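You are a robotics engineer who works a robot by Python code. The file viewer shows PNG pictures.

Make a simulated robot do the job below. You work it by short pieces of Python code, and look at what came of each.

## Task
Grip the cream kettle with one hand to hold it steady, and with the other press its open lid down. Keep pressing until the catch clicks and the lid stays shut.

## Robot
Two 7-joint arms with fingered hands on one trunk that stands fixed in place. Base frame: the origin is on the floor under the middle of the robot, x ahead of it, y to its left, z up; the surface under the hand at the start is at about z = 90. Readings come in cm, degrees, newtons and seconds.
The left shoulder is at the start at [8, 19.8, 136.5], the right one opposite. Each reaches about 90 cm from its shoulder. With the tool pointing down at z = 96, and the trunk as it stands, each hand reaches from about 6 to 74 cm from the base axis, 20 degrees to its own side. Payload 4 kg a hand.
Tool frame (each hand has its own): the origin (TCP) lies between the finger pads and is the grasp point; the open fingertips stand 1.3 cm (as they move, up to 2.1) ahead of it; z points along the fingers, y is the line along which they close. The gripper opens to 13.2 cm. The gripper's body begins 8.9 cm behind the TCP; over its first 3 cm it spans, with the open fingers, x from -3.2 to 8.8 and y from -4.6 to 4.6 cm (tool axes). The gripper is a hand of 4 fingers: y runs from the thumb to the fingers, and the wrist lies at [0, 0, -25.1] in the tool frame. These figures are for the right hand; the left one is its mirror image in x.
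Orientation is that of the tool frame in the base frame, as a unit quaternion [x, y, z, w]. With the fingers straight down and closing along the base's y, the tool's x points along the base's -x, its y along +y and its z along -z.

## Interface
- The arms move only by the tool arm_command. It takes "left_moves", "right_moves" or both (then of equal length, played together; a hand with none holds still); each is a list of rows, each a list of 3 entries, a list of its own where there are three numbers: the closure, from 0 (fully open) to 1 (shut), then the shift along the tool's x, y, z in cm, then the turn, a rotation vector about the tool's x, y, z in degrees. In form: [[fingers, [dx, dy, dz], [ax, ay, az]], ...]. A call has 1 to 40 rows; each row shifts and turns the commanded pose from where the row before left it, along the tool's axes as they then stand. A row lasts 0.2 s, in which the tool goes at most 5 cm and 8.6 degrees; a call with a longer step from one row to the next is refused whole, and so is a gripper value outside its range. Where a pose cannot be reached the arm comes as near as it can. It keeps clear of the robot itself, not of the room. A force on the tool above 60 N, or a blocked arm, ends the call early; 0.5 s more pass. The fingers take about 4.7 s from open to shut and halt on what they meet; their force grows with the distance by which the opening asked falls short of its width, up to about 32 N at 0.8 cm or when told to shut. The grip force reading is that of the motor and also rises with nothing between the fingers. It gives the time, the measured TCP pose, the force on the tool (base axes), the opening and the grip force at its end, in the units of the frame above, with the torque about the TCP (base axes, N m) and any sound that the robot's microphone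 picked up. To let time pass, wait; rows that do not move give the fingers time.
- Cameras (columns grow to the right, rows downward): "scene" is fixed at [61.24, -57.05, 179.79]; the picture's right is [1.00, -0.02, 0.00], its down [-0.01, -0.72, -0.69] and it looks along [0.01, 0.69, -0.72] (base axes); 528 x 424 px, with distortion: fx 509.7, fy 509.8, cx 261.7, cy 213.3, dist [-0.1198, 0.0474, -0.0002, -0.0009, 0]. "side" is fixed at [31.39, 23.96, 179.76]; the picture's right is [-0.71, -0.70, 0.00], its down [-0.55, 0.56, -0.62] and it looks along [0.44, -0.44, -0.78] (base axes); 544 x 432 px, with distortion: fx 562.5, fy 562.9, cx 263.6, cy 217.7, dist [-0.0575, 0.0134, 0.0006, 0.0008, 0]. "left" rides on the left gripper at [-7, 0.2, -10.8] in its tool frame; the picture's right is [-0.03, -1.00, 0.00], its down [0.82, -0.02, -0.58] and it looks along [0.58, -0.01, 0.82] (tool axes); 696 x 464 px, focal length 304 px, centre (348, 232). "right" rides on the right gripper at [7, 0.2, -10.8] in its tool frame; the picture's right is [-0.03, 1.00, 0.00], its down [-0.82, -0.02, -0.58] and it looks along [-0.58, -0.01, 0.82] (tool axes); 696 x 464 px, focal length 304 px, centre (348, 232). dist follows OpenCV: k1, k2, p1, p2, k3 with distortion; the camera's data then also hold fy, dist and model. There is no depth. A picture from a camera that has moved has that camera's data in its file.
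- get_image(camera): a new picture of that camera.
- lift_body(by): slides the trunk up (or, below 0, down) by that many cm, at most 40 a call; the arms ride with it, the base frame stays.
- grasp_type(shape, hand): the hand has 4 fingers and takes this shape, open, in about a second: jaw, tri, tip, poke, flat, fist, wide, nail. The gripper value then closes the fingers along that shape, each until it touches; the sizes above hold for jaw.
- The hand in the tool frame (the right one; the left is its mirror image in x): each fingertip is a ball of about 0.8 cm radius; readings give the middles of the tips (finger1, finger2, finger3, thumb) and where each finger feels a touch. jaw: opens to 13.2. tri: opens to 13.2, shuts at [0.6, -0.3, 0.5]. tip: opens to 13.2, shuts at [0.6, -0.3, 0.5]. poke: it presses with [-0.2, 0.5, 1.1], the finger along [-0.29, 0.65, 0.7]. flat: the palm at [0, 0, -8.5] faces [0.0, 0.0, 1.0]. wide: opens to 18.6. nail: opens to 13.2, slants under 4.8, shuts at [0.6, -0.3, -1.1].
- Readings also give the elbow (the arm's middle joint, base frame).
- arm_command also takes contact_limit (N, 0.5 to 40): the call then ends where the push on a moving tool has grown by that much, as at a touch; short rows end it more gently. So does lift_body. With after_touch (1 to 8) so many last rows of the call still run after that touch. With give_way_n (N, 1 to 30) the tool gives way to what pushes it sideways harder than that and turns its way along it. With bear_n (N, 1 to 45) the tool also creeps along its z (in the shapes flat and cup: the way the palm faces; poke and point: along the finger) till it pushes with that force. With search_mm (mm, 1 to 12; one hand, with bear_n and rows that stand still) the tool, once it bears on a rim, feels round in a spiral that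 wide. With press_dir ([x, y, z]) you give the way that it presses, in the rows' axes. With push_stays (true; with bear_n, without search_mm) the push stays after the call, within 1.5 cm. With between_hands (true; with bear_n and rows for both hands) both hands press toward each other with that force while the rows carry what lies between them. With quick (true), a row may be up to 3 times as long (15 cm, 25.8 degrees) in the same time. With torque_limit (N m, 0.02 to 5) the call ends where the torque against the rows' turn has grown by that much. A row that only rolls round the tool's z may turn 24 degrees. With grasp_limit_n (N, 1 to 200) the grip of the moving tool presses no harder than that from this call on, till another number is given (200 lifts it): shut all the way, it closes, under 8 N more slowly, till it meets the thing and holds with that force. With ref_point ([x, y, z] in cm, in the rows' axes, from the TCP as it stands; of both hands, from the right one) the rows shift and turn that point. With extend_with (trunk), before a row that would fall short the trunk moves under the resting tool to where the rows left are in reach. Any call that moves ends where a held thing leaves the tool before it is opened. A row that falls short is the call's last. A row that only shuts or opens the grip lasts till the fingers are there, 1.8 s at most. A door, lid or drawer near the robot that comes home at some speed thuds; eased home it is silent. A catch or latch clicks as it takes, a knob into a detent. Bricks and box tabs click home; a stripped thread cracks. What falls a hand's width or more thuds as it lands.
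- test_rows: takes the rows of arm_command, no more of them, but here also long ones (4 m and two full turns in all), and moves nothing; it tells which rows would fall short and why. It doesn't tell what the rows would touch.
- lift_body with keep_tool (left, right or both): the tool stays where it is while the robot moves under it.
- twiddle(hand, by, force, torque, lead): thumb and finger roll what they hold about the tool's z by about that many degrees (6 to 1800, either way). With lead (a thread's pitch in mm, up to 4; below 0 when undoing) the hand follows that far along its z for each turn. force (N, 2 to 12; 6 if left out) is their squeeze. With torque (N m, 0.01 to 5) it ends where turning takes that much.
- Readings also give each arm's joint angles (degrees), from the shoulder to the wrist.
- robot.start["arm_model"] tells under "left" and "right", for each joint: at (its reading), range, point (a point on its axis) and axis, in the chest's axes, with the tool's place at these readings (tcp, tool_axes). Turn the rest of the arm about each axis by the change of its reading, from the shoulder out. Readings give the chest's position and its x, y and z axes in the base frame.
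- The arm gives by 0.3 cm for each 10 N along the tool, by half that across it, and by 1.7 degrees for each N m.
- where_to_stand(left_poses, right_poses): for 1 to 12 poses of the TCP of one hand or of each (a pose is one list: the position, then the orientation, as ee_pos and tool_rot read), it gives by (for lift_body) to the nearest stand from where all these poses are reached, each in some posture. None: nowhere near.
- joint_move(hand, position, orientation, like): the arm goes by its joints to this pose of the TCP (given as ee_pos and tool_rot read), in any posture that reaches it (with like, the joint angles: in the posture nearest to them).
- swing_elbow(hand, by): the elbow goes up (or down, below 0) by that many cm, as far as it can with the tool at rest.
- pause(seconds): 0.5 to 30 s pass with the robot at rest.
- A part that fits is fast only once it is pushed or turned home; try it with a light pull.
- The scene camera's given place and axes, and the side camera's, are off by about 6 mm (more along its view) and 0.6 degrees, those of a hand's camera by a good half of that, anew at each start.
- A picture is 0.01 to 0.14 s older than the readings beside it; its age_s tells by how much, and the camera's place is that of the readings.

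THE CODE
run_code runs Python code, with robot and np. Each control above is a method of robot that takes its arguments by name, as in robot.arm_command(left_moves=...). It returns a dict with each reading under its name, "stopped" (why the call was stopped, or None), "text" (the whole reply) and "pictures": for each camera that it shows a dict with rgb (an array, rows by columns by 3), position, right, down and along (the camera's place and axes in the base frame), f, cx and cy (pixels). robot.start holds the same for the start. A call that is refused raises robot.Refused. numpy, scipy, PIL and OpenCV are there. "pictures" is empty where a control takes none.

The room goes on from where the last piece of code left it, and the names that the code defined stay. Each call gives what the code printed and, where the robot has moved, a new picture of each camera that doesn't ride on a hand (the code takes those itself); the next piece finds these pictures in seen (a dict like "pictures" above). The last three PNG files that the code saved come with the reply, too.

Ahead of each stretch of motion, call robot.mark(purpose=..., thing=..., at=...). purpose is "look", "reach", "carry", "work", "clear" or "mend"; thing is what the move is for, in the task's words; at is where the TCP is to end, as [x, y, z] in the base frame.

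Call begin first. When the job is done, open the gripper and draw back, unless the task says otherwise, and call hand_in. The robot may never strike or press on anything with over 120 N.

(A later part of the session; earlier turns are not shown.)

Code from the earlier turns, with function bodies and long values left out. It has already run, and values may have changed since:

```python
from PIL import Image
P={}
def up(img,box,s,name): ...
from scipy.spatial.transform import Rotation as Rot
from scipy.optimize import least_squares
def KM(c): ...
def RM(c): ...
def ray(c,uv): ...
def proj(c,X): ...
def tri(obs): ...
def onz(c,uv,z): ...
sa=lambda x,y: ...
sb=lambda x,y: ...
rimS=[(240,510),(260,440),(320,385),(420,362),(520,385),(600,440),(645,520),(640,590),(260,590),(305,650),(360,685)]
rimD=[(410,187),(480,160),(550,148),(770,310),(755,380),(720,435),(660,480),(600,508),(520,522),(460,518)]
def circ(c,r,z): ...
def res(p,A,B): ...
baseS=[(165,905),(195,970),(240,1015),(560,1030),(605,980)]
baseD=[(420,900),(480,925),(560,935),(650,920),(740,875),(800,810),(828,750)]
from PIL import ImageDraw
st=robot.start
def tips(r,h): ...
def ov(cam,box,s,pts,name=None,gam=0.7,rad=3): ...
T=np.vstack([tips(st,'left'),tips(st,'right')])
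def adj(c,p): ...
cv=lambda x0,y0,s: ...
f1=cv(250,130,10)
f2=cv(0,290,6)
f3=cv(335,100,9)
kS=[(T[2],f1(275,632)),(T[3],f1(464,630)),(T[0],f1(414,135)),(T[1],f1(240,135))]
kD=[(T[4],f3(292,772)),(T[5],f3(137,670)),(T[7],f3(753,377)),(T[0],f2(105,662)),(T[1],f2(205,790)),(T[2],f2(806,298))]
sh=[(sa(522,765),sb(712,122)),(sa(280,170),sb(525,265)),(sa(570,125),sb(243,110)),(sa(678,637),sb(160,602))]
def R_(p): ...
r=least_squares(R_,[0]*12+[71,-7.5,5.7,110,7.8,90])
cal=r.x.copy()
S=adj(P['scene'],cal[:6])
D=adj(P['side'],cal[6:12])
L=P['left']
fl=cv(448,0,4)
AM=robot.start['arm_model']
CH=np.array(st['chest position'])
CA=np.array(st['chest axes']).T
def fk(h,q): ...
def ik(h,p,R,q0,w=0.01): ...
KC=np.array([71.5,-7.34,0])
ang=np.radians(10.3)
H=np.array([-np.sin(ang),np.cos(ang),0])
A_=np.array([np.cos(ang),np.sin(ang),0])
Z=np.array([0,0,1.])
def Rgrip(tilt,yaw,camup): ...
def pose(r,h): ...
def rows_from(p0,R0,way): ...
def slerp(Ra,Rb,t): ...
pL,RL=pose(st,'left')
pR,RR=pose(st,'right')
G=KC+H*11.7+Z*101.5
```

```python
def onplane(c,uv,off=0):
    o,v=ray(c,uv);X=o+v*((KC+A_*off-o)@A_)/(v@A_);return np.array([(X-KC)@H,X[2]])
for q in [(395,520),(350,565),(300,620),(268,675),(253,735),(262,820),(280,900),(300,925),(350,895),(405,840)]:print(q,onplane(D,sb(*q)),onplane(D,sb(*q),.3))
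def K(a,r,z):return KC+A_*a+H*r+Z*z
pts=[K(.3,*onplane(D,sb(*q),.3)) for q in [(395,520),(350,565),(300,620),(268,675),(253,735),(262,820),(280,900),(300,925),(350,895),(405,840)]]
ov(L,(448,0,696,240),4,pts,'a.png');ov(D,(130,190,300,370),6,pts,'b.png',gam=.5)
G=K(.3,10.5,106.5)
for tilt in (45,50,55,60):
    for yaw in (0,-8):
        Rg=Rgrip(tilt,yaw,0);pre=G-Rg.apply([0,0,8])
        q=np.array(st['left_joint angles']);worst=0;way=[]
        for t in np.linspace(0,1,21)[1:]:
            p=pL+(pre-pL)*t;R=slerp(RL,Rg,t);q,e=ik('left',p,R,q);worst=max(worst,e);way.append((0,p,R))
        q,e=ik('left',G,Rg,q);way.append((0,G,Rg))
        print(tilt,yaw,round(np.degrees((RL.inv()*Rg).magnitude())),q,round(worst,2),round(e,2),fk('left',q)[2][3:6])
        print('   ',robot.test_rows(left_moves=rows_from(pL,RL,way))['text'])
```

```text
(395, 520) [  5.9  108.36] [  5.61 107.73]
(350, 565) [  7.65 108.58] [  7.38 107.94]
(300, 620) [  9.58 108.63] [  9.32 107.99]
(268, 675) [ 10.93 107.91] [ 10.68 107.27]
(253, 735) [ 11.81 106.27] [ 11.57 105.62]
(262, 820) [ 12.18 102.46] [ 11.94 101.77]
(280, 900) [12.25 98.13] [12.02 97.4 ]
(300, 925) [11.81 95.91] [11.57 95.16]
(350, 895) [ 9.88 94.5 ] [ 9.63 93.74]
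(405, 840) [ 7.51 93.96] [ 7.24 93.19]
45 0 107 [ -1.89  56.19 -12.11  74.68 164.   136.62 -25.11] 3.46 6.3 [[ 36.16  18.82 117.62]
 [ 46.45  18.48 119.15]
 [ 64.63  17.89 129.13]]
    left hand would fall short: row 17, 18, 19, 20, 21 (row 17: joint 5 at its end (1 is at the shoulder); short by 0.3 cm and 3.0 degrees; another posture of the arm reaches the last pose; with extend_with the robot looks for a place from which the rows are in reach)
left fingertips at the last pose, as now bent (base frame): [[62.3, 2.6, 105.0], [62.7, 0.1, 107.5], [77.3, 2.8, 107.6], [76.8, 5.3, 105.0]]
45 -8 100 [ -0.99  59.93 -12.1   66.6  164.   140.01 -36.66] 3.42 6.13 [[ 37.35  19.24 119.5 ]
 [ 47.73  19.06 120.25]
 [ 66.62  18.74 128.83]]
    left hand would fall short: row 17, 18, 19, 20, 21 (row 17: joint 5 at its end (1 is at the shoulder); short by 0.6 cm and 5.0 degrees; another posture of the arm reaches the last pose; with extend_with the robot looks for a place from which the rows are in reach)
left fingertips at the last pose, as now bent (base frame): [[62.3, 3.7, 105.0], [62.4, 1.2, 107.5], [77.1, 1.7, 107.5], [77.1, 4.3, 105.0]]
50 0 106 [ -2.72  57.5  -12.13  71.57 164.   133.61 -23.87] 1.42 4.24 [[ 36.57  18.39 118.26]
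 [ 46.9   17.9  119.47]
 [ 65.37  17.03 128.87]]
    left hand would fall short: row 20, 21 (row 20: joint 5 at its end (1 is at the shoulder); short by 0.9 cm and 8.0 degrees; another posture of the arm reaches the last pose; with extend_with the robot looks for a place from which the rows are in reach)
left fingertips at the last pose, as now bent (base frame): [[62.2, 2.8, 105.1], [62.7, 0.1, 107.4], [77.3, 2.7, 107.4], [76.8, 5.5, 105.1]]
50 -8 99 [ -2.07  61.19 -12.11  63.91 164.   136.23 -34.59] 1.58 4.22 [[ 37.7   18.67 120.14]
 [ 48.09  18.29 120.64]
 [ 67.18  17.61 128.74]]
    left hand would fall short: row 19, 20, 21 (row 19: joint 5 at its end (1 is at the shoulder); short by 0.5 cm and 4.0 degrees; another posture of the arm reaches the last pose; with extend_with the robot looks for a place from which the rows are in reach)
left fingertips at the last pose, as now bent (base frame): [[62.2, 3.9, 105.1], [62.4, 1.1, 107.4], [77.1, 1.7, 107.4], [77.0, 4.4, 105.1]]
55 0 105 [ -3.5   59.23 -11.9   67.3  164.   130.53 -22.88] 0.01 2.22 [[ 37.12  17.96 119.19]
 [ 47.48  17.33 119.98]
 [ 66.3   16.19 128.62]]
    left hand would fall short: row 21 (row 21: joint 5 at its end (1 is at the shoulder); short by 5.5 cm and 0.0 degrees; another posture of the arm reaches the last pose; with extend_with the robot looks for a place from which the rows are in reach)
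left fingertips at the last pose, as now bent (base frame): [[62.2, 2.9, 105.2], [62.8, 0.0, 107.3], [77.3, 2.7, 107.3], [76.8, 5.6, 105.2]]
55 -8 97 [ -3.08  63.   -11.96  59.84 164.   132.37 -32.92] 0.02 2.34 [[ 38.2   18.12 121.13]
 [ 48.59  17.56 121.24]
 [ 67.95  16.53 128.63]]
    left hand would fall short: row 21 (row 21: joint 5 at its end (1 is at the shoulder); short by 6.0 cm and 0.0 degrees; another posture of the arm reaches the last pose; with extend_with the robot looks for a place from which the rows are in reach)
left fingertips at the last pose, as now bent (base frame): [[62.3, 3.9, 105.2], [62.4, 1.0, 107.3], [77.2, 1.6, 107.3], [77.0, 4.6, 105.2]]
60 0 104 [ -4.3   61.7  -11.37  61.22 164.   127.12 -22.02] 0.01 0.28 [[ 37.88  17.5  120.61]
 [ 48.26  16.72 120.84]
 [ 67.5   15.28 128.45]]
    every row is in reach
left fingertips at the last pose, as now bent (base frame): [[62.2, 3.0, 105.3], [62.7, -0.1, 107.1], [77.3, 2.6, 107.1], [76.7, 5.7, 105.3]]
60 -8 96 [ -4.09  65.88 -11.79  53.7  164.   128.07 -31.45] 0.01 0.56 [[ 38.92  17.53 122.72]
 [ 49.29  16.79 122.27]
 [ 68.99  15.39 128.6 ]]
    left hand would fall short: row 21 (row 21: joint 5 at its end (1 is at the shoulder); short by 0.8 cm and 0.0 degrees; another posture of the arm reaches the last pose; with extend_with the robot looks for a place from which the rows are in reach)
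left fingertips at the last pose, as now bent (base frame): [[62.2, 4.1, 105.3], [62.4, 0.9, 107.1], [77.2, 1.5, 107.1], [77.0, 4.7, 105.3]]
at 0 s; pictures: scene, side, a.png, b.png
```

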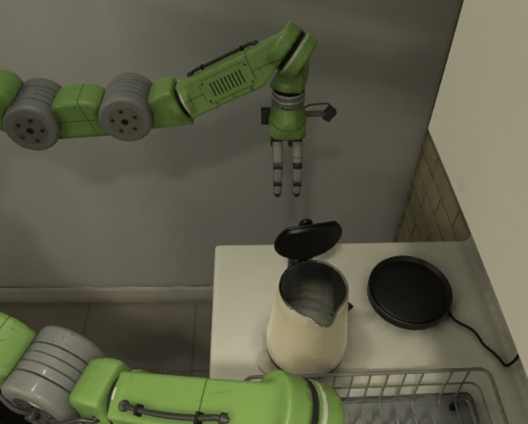

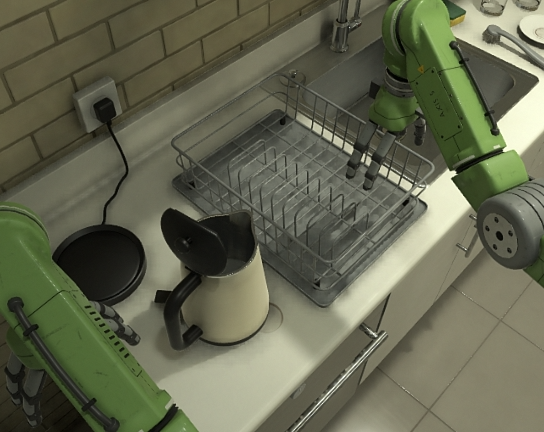

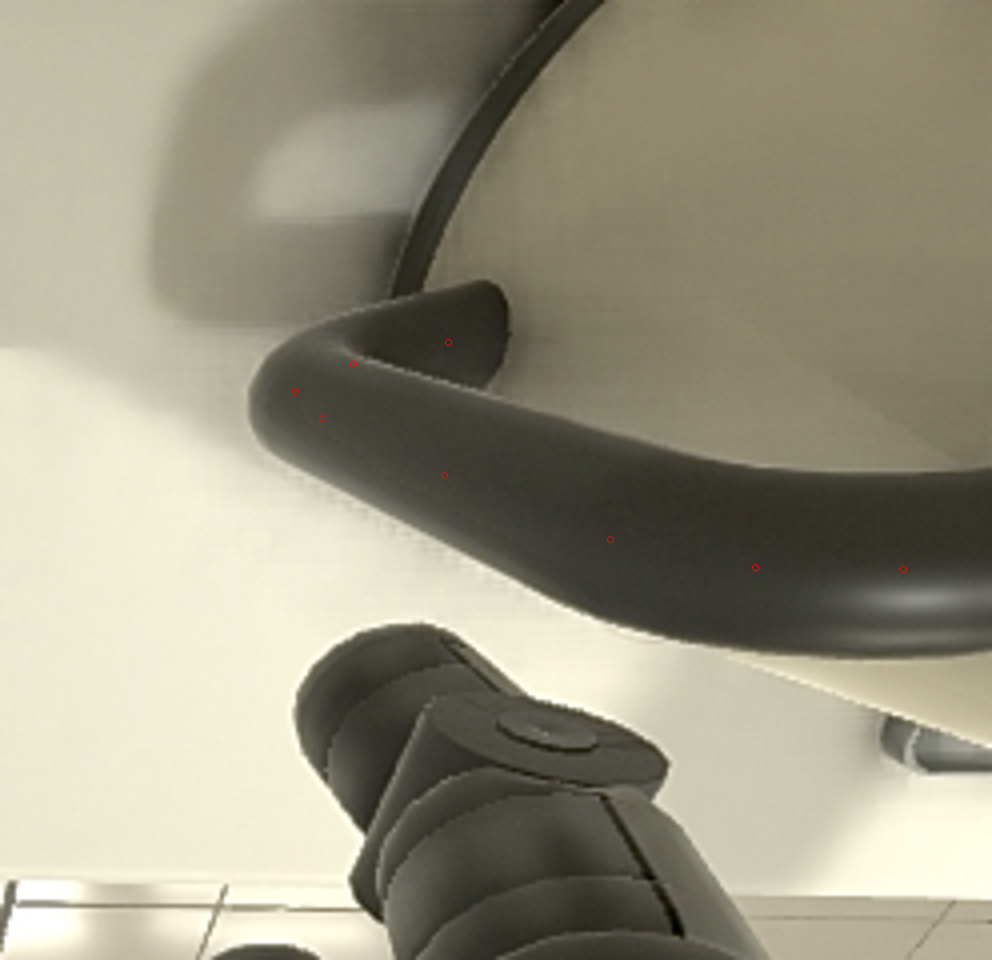

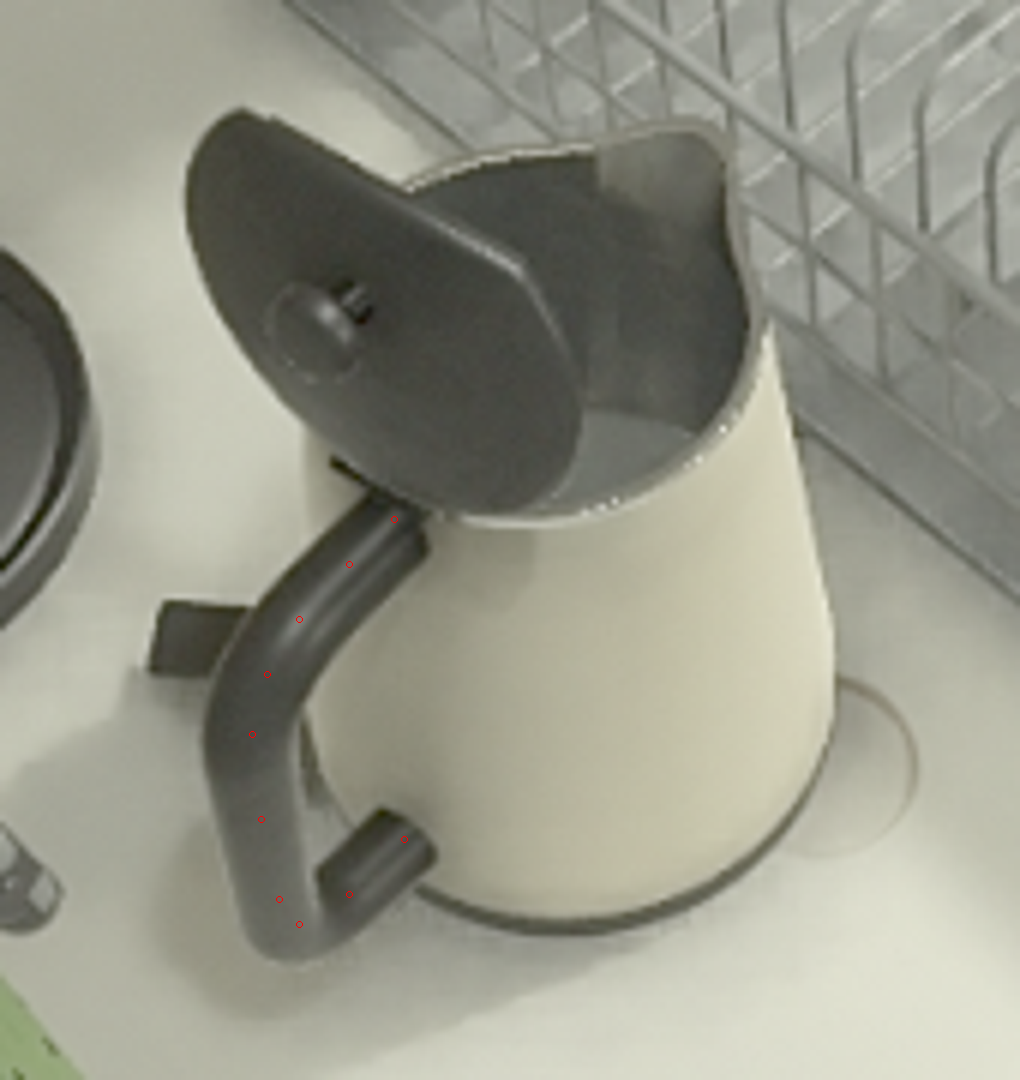

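```python
ss=lambda t:(lambda u:u*u*(3-2*u))(np.clip(t,0,1))
Rg=Rgrip(62,0,0);G=K(.3,10.3,106.5);pre=G-Rg.apply([0,0,6.5])
Rr=Rot.from_euler('z',10.3,degrees=True)*Rot.from_quat([0,1,0,0])
hov=K(-4.7,-4,123)
N=22;wl=[];wr=[]
for i in range(1,N+1):
    t=i/N
    wl.append((.55*min(1,t*1.2),pL+(pre-pL)*ss(t)**1.3+Z*1.2*np.sin(np.pi*ss(t)),slerp(RL,Rg,ss(t*1.08))))
    u=ss(t);p=pR+(hov-pR)*u;p[2]=pR[2]+(hov[2]-pR[2])*(1-(1-u)**1.7)
    wr.append((min(1,t*1.05),p,slerp(RR,Rr,u)))
hr,hz=6.0,110.2
def tipat(th,s=8.7,n=1.3):
    t=np.radians(th);return hr-s*np.cos(t)+n*np.sin(t),hz+s*np.sin(t)+n*np.cos(t)
ex=[K(-4.7,3,123),K(-4.7,7.6,122.3),K(-4.7,7.6,119.4)]+[K(-4.7,tipat(th)[0]+.8,tipat(th)[1]+.5) for th in (80,65,50,35,20,10,0,-5)]
wl2=wl+[(.55,G,Rg)]+[(.85,G,Rg)]*(len(ex)-1);wr2=wr+[(1,p,Rr) for p in ex]
print(robot.test_rows(left_moves=rows_from(pL,RL,wl2),right_moves=rows_from(pR,RR,wr2))['text'])
for w,p,R in((wl,pL,RL),(wr,pR,RR)):
    rw=rows_from(p,R,w);print(max(np.linalg.norm(x[1]) for x in rw),max(np.linalg.norm(x[2]) for x in rw))
def toK(X):X=np.atleast_2d(X)-KC;return np.c_[X@A_,X@H,X[:,2]]
for g,p,R in wl[::3]:
    y=.8+6.6*(1-g);print(toK(p+R.apply([[sx*1.8,sy*y,1] for sx in(-1,1) for sy in(-1,1)])).ravel())
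print(toK(ex))
```

```text
every row is in reach
left fingertips at the last pose, as now bent (base frame): [[62.2, 2.9, 105.3], [62.8, -0.3, 107.0], [77.3, 2.4, 107.0], [76.8, 5.5, 105.3]]
right fingertips at the last pose, as now bent (base frame): [[63.8, -3.1, 110.9], [67.4, -2.5, 110.9], [70.0, -17.0, 110.9], [66.5, -17.7, 110.9]]
1.0581149620339543 7.57947626269157
2.1527134569412265 0.7003380916604068
[  2.1   19.8  112.53   4.51  34.   112.49  -1.45  20.4  112.54   0.96
  34.61 112.49]
[  3.19  19.99 112.95   3.29  33.19 112.43  -0.4   20.02 113.1   -0.31
  33.22 112.57]
[  4.7   19.71 113.45   1.23  31.17 112.37   1.27  18.71 113.88  -2.2
  30.18 112.8 ]
[  5.75  19.17 113.48  -0.94  27.6  112.24   2.95  17.07 114.32  -3.75
  25.5  113.08]
[  5.82  18.25 112.79  -2.53  23.01 111.88   4.04  15.38 114.04  -4.31
  20.13 113.12]
[  5.04  16.85 111.7   -3.24  18.56 111.31   4.31  13.68 113.24  -3.97
  15.39 112.85]
[  4.18  15.3  110.81  -3.35  15.47 110.77   4.1   12.12 112.48  -3.43
  12.28 112.44]
[  4.07  14.47 110.51  -3.47  14.47 110.51   4.07  11.29 112.2   -3.47
  11.29 112.2 ]
[[ -4.7    3.   123.  ]
 [ -4.7    7.6  122.3 ]
 [ -4.7    7.6  119.4 ]
 [ -4.7    6.57 119.49]
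 [ -4.7    4.3  119.13]
 [ -4.7    2.2  118.2 ]
 [ -4.7    0.42 116.76]
 [ -4.7   -0.93 114.9 ]
 [ -4.7   -1.54 113.49]
 [ -4.7   -1.9  112.  ]
 [ -4.7   -1.98 111.24]]
at 0 s; pictures: scene, side
```

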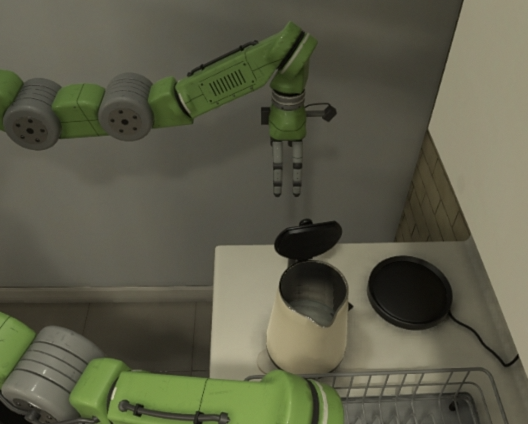

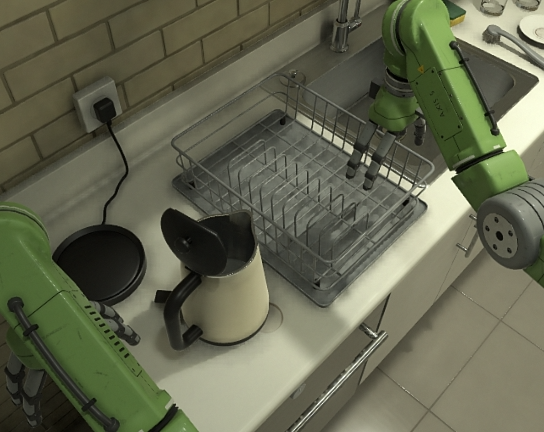

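```python
robot.mark(purpose="reach",thing="cream kettle's handle",at=[float(v) for v in G])
r=robot.arm_command(left_moves=rows_from(pL,RL,wl),right_moves=rows_from(pR,RR,wr));print(r['text'])
def shots():
    Q={c:robot.get_image(camera=c)['pictures'][c] for c in ['scene','side','left','right']}
    Q['scene']=adj(Q['scene'],cal[:6]);Q['side']=adj(Q['side'],cal[6:12]);return Q
Q=shots()
lidpts=[[66.79,-3.47,120.46],[74.64,-2,120.38],[70.4,-.15,117.75],[72.94,-15.19,109.92]]
ov(Q['left'],(0,0,696,464),2,pts+lidpts,'a.png');ov(Q['right'],(0,0,696,464),2,pts+lidpts,'b.png')
```

```text
time: 5.7
left_ee_pos: [69.29, 5.8, 112.43]
left_tool_rot: [0.744, -0.622, 0.187, 0.157]
left_wrist_force: [0.1, -0.5, 0.1]
left_moment: [-0.01, -0.02, -0.01]
left_gripper_width: 5.91
left_gripper_force: 0.1
left_shape: jaw
left_fingertips: [[-1.82, 3.87, 0.56], [1.79, 3.8, 0.51], [1.74, -3.82, 0.57], [-1.75, -3.81, 0.65]]
left_joint angles: [-2.2, 62.1, -6.3, 65.8, 151.1, 146.2, -32.6]
left_elbow: [38.49, 18.54, 121.95]
right_ee_pos: [67.59, -11.91, 123.26]
right_tool_rot: [-0.089, 0.996, -0.001, -0.002]
right_wrist_force: [-0.1, 0.3, 0.0]
right_moment: [-0.01, 0.01, 0.02]
right_gripper_width: 0.0
right_gripper_force: 3.1
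right_shape: jaw
right_fingertips: [[1.75, 0.75, 0.52], [-1.81, 0.61, 0.48], [-1.79, -0.59, 0.48], [1.81, -0.5, 0.44]]
right_joint angles: [-7.5, 67.9, 37.4, 12.3, 107.7, 161.8, 15.0]
right_elbow: [38.76, -15.87, 137.77]
left joints allow a turn about the tool's z of: [140.0, -200.0]
right joints allow a turn about the tool's z of: [160.0, -190.0]
trunk travel left (down, up): [-77.4, 6.6]
chest position: [0.54, 0.12, 136.15]
chest axes: [[1.0, 0.0, -0.004], [0.0, 1.0, -0.0001], [0.004, 0.0001, 1.0]]
at 6 s; pictures: scene, side, a.png, b.png
```

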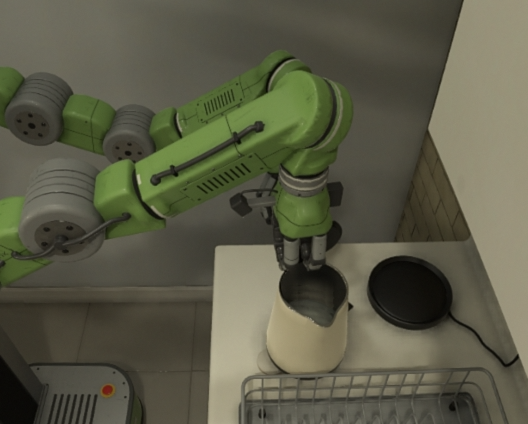

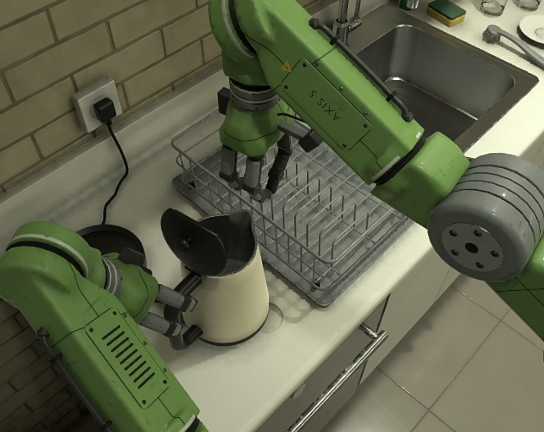

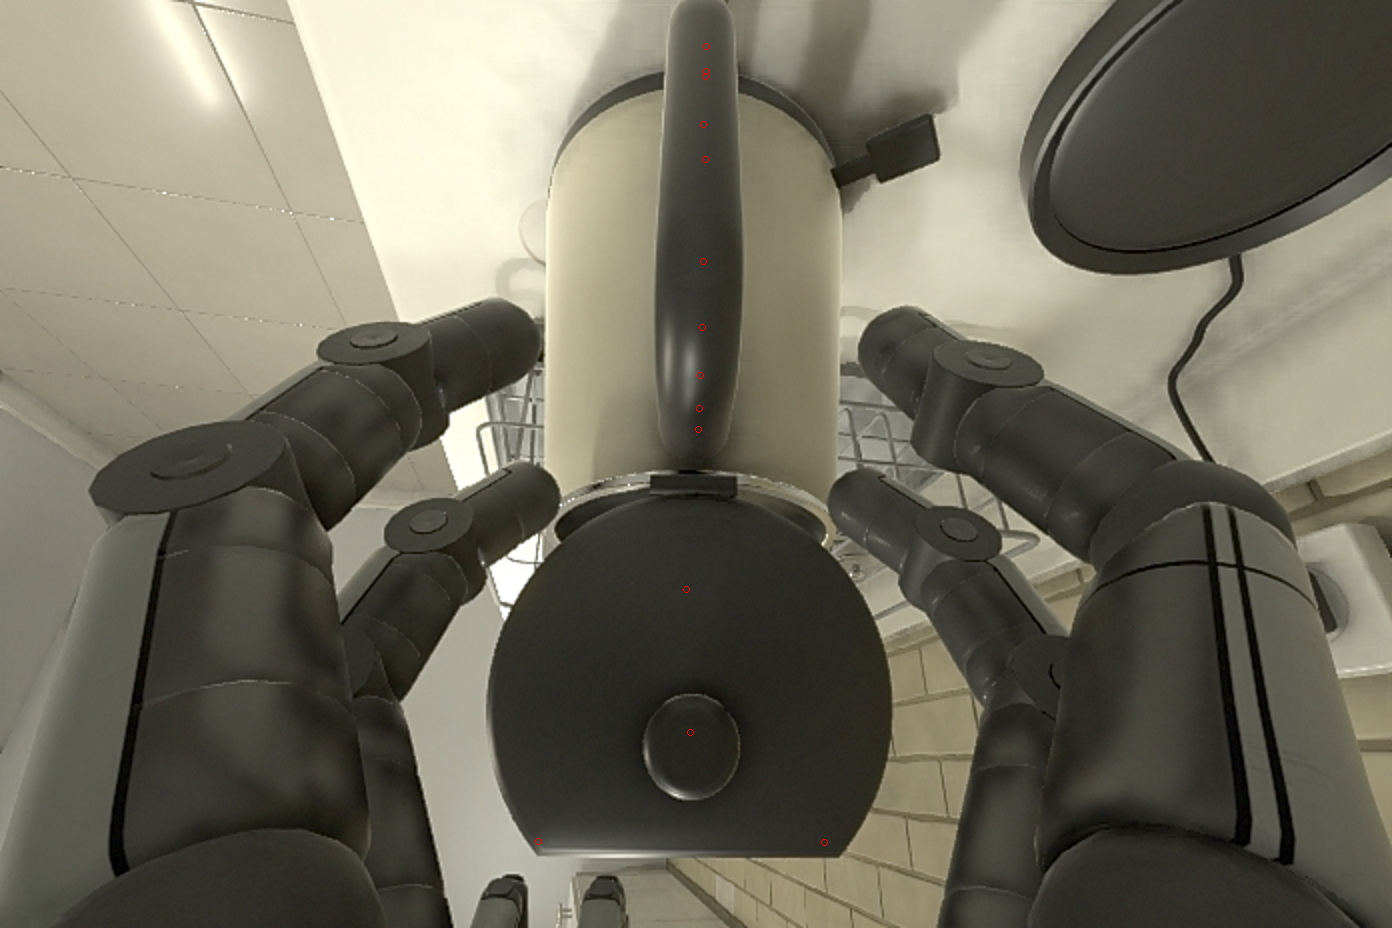

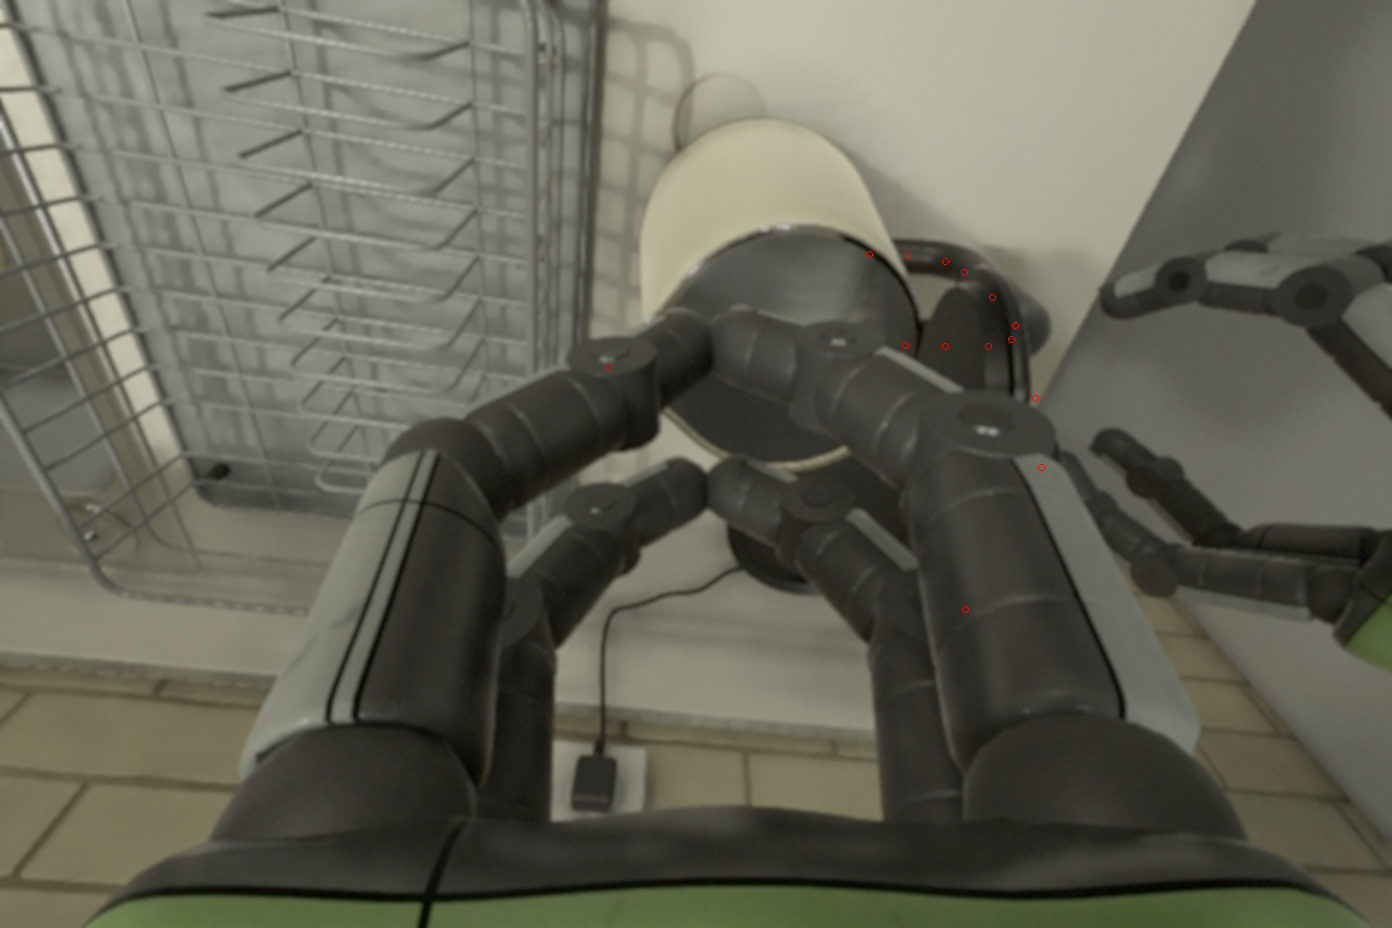

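```python
G=K(.33,10.25,106.9)
robot.mark(purpose="reach",thing="cream kettle's handle",at=[float(v) for v in G])
w=[(.55+.1*i/7,pre+(G-pre)*ss(i/7),Rg) for i in range(1,8)]+[(1,G,Rg)]
rows=rows_from(pre,Rg,w)
t=robot.test_rows(left_moves=rows)['text'];print(t)
if 'every row' in t:
    r=robot.arm_command(left_moves=rows);print(r['text'])
    Q=shots()
    ov(Q['left'],(0,0,696,464),2,pts+lidpts,'a.png');ov(Q['side'],(100,150,300,370),5,pts+lidpts,'b.png');ov(Q['right'],(0,0,696,464),2,pts+lidpts,'c.png')
```

```text
every row is in reach
left fingertips at the last pose, as now bent (base frame): [[65.8, 3.5, 105.7], [66.4, 0.3, 107.4], [73.8, 1.7, 107.4], [73.3, 4.8, 105.7]]
time: 10.1
left_ee_pos: [69.88, 2.88, 106.88]
left_tool_rot: [0.745, -0.622, 0.185, 0.156]
left_wrist_force: [1.0, -1.3, -2.1]
left_moment: [0.09, 0.0, 0.03]
left_gripper_width: 2.23
left_gripper_force: 31.6
left_shape: jaw
left_fingertips: [[-1.85, 1.65, 0.43], [1.81, 1.61, 0.35], [1.83, -1.66, 0.4], [-1.81, -1.58, 0.39]]
left_touch: [[-1.79, 1.19, 0.2], [1.91, 1.18, 0.33], [1.82, -1.09, 0.22], [-1.8, -1.05, 0.32]]
left_joint angles: [-5.1, 60.6, -9.1, 62.5, 160.1, 131.2, -23.3]
left_elbow: [37.91, 17.03, 120.1]
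right_ee_pos: [67.54, -11.95, 123.29]
right_tool_rot: [-0.089, 0.996, -0.001, -0.003]
right_wrist_force: [1.2, -0.8, 0.1]
right_moment: [0.01, 0.01, 0.02]
right_gripper_width: 0.0
right_gripper_force: 2.3
right_shape: jaw
right_fingertips: [[1.75, 0.75, 0.52], [-1.75, 0.64, 0.43], [-1.76, -0.59, 0.41], [1.81, -0.5, 0.44]]
right_joint angles: [-7.5, 67.8, 37.6, 12.2, 107.6, 161.8, 14.9]
right_elbow: [38.47, -15.58, 137.49]
left joints allow a turn about the tool's z of: [150.0, -190.0]
trunk travel left (down, up): [-77.1, 6.9]
chest position: [0.68, 0.07, 136.17]
chest axes: [[1.0, 0.0, -0.0051], [0.0, 1.0, 0.0001], [0.0051, -0.0001, 1.0]]
at 10 s; pictures: scene, side, a.png, b.png, c.png
```

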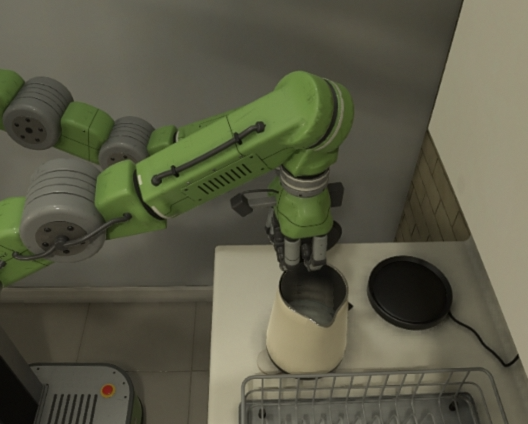

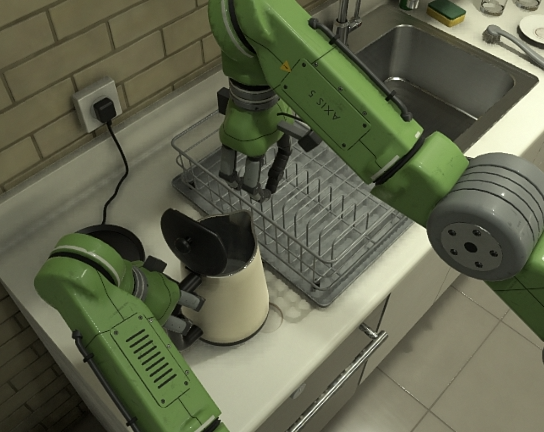

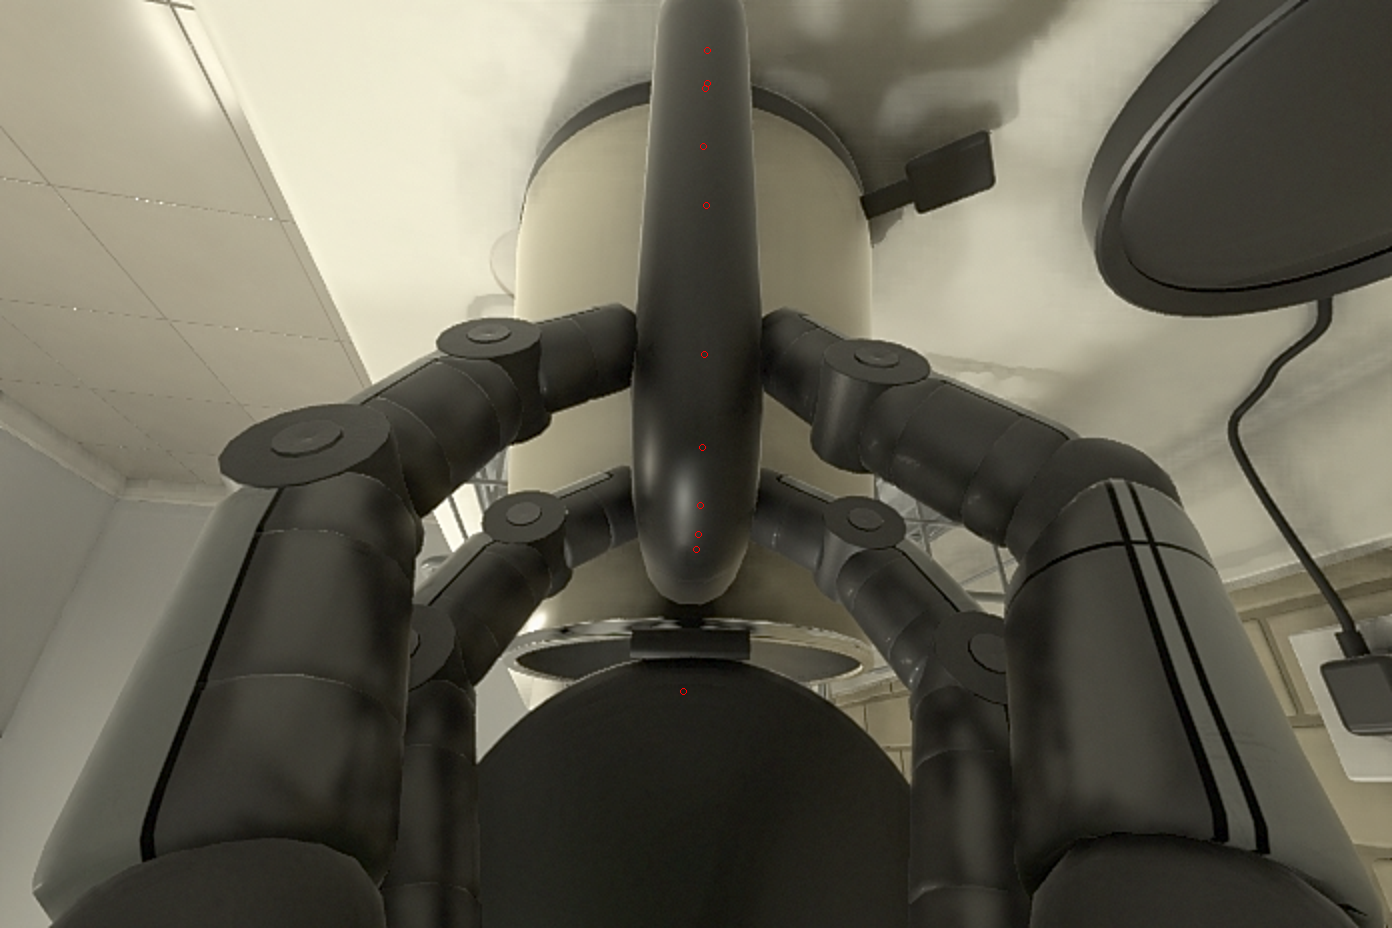

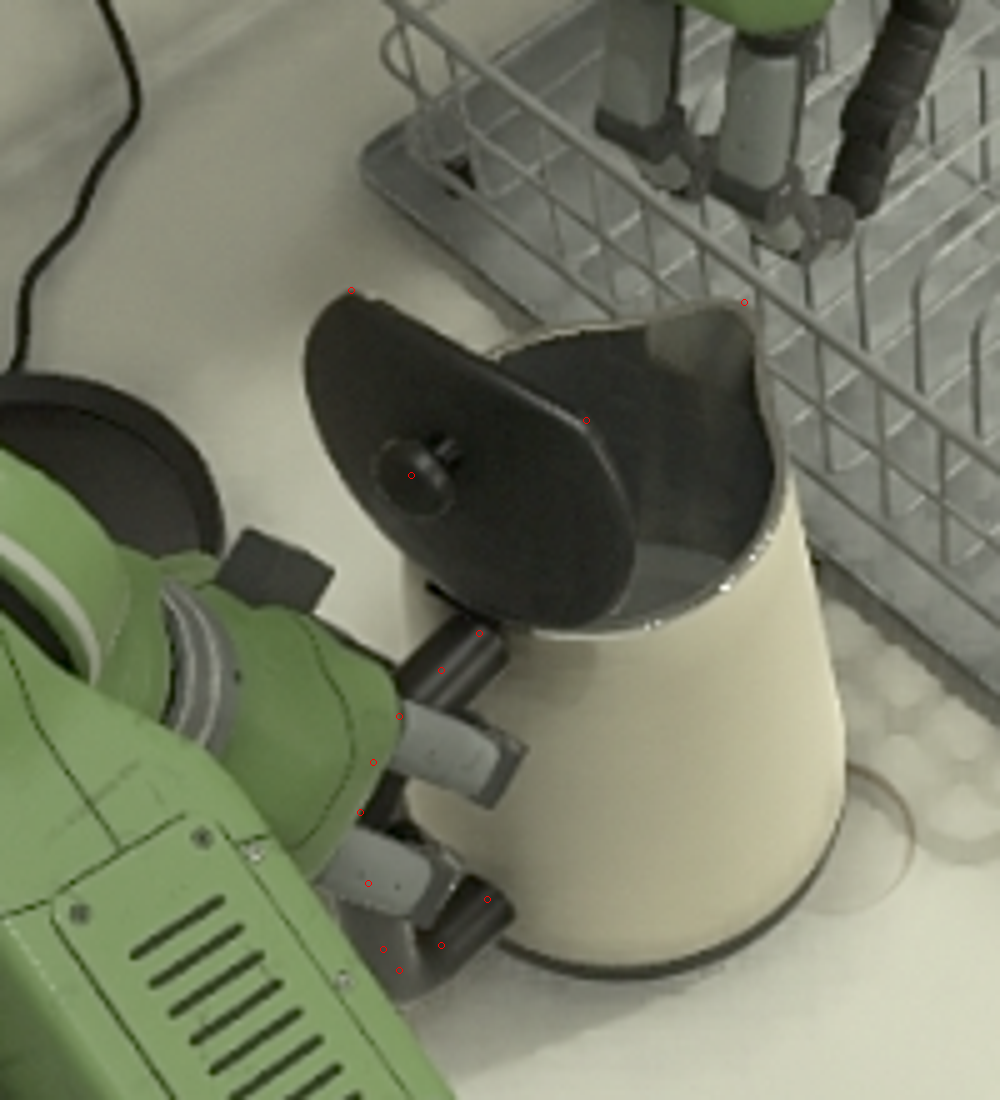

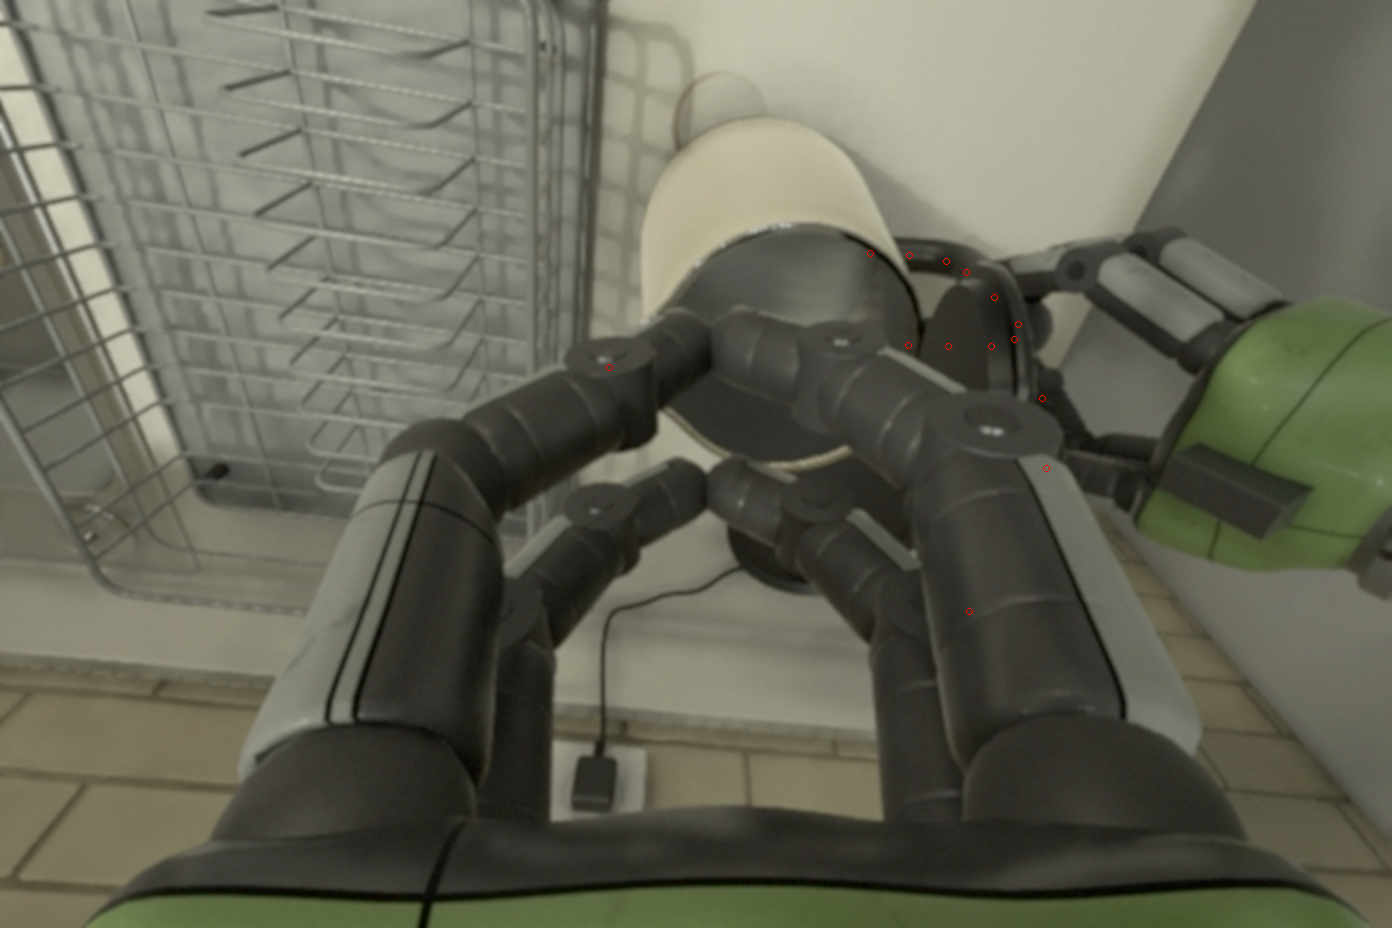

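```python
Rc=Q['right'];pr,Rr_m=pose(r,'right');h2=cv(0,0,2);s5=cv(100,150,5)
for uv,x in (((840,342),2.75),((990,428),3.0),((605,358),2.75),((818,497),-.85),((597,507),-.85)):
    o,v=ray(Rc,h2(*uv));o=Rr_m.inv().apply(o-pr);v=Rr_m.inv().apply(v);print(o+v*(x-o[0])/v[0])
for a,b in (((1312,490),(215,578)),((1262,538),(246,528)),((1197,445),(312,613))):
    X,e=tri([(Rc,h2(*a)),(Q['side'],s5(*b))]);print(toK(X),e)
for uv,a in (((1160,485),1),((1262,538),1),((1275,510),-1),((1140,520),2),((1220,570),2)):print(onplane(Rc,h2(*uv),a))
print('hinge',onplane(Rc,h2(922,325),-1.5))
o,v=ray(Q['left'],h2(690,643));print(toK(o+v*((K(0,6.1,0)-o)@H)/(v@H)))
print(toK(lidpts),toK(pr))
```

```text
[ 2.75  2.21 -1.34]
[ 3.    3.38 -4.46]
[ 2.75 -1.62 -1.74]
[-0.85  2.24 -0.9 ]
[-0.85 -2.27 -1.09]
[[  0.3   13.92 120.05]] [0.6351268764516578, 0.6351268764516695]
[[  0.93  12.41 120.64]] [0.1087376895499547, 0.10873768954993177]
[[ -0.36  12.05 117.49]] [0.0458875974642292, 0.045887597464200694]
[ 11.27 117.73]
[ 12.63 120.41]
[ 11.16 121.49]
[ 10.65 118.34]
[ 11.65 120.71]
hinge [  5.33 109.66]
[[  0.15   6.1  110.31]]
[[ -3.94   4.65 120.46]
 [  4.04   4.69 120.38]
 [  0.2    7.27 117.75]
 [  0.01  -7.98 109.92]] [[ -4.72  -3.83 123.29]]
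at 10 s; pictures: none, as the robot has not moved
```

```python
from scipy.interpolate import PchipInterpolator
def path(W,n,ease=ss):
    W=np.array(W);s=np.r_[0,np.cumsum(np.linalg.norm(np.diff(W,axis=0),axis=1))]
    f=PchipInterpolator(s/s[-1],W);return [f(ease(i/n)) for i in range(1,n+1)]
AO=-4.6
beh=K(AO,8.0,119.7)
w=[(1,p,Rr) for p in path([pr,K(AO,5.6,123.1),K(AO,7.3,122.4),K(AO,8.0,121.1),beh],13)]
rows=rows_from(pr,Rr,w)
t=robot.test_rows(right_moves=rows)['text'];print(t)
if 'every row' in t:
    robot.mark(purpose="reach",thing="kettle's open lid",at=[float(v) for v in beh])
    r=robot.arm_command(right_moves=rows);print(r['text']);print(toK(r['right_ee_pos']))
    Q=shots()
    ov(Q['scene'],(230,150,380,380),5,lidpts,'a.png');ov(Q['side'],(100,150,300,370),5,lidpts,'b.png');ov(Q['right'],(0,0,696,464),2,lidpts,'c.png')
```

```text
every row is in reach
right fingertips at the last pose, as now bent (base frame): [[63.4, 0.0, 119.1], [67.0, 0.5, 119.2], [67.2, -0.7, 119.2], [63.6, -1.2, 119.1]]
time: 13.9
left_ee_pos: [69.87, 2.88, 106.9]
left_tool_rot: [0.745, -0.622, 0.185, 0.156]
left_wrist_force: [1.3, -1.5, -4.4]
left_moment: [0.13, 0.01, -0.01]
left_gripper_width: 2.23
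left_gripper_force: 31.7
left_shape: jaw
left_fingertips: [[-1.85, 1.65, 0.43], [1.81, 1.61, 0.35], [1.83, -1.66, 0.4], [-1.81, -1.58, 0.39]]
left_touch: [[-1.84, 1.25, 0.28], [1.97, 1.14, 0.35], [1.88, -1.1, 0.26], [-1.82, -1.11, 0.28]]
left_joint angles: [-5.1, 60.7, -8.9, 62.6, 159.7, 131.8, -23.4]
left_elbow: [37.66, 16.96, 120.19]
right_ee_pos: [65.32, -0.38, 119.59]
right_tool_rot: [-0.089, 0.996, 0.0, -0.002]
right_wrist_force: [-0.3, -0.3, 0.1]
right_moment: [0.02, -0.03, -0.04]
right_gripper_width: 0.0
right_gripper_force: 2.7
right_shape: jaw
right_fingertips: [[1.75, 0.75, 0.52], [-1.83, 0.7, 0.5], [-1.82, -0.53, 0.44], [1.81, -0.5, 0.44]]
right_joint angles: [-18.8, 63.3, 37.2, 15.6, 112.2, 156.8, 30.9]
right_elbow: [36.97, -9.85, 134.8]
right joints allow a turn about the tool's z of: [140.0, -210.0]
trunk travel left (down, up): [-77.1, 6.9]
chest position: [0.66, -0.03, 135.93]
chest axes: [[1.0, 0.0, -0.0053], [0.0, 1.0, -0.0001], [0.0053, 0.0001, 1.0]]
[[ -4.84   7.95 119.59]]
at 14 s; pictures: scene, side, a.png, b.png, c.png
```

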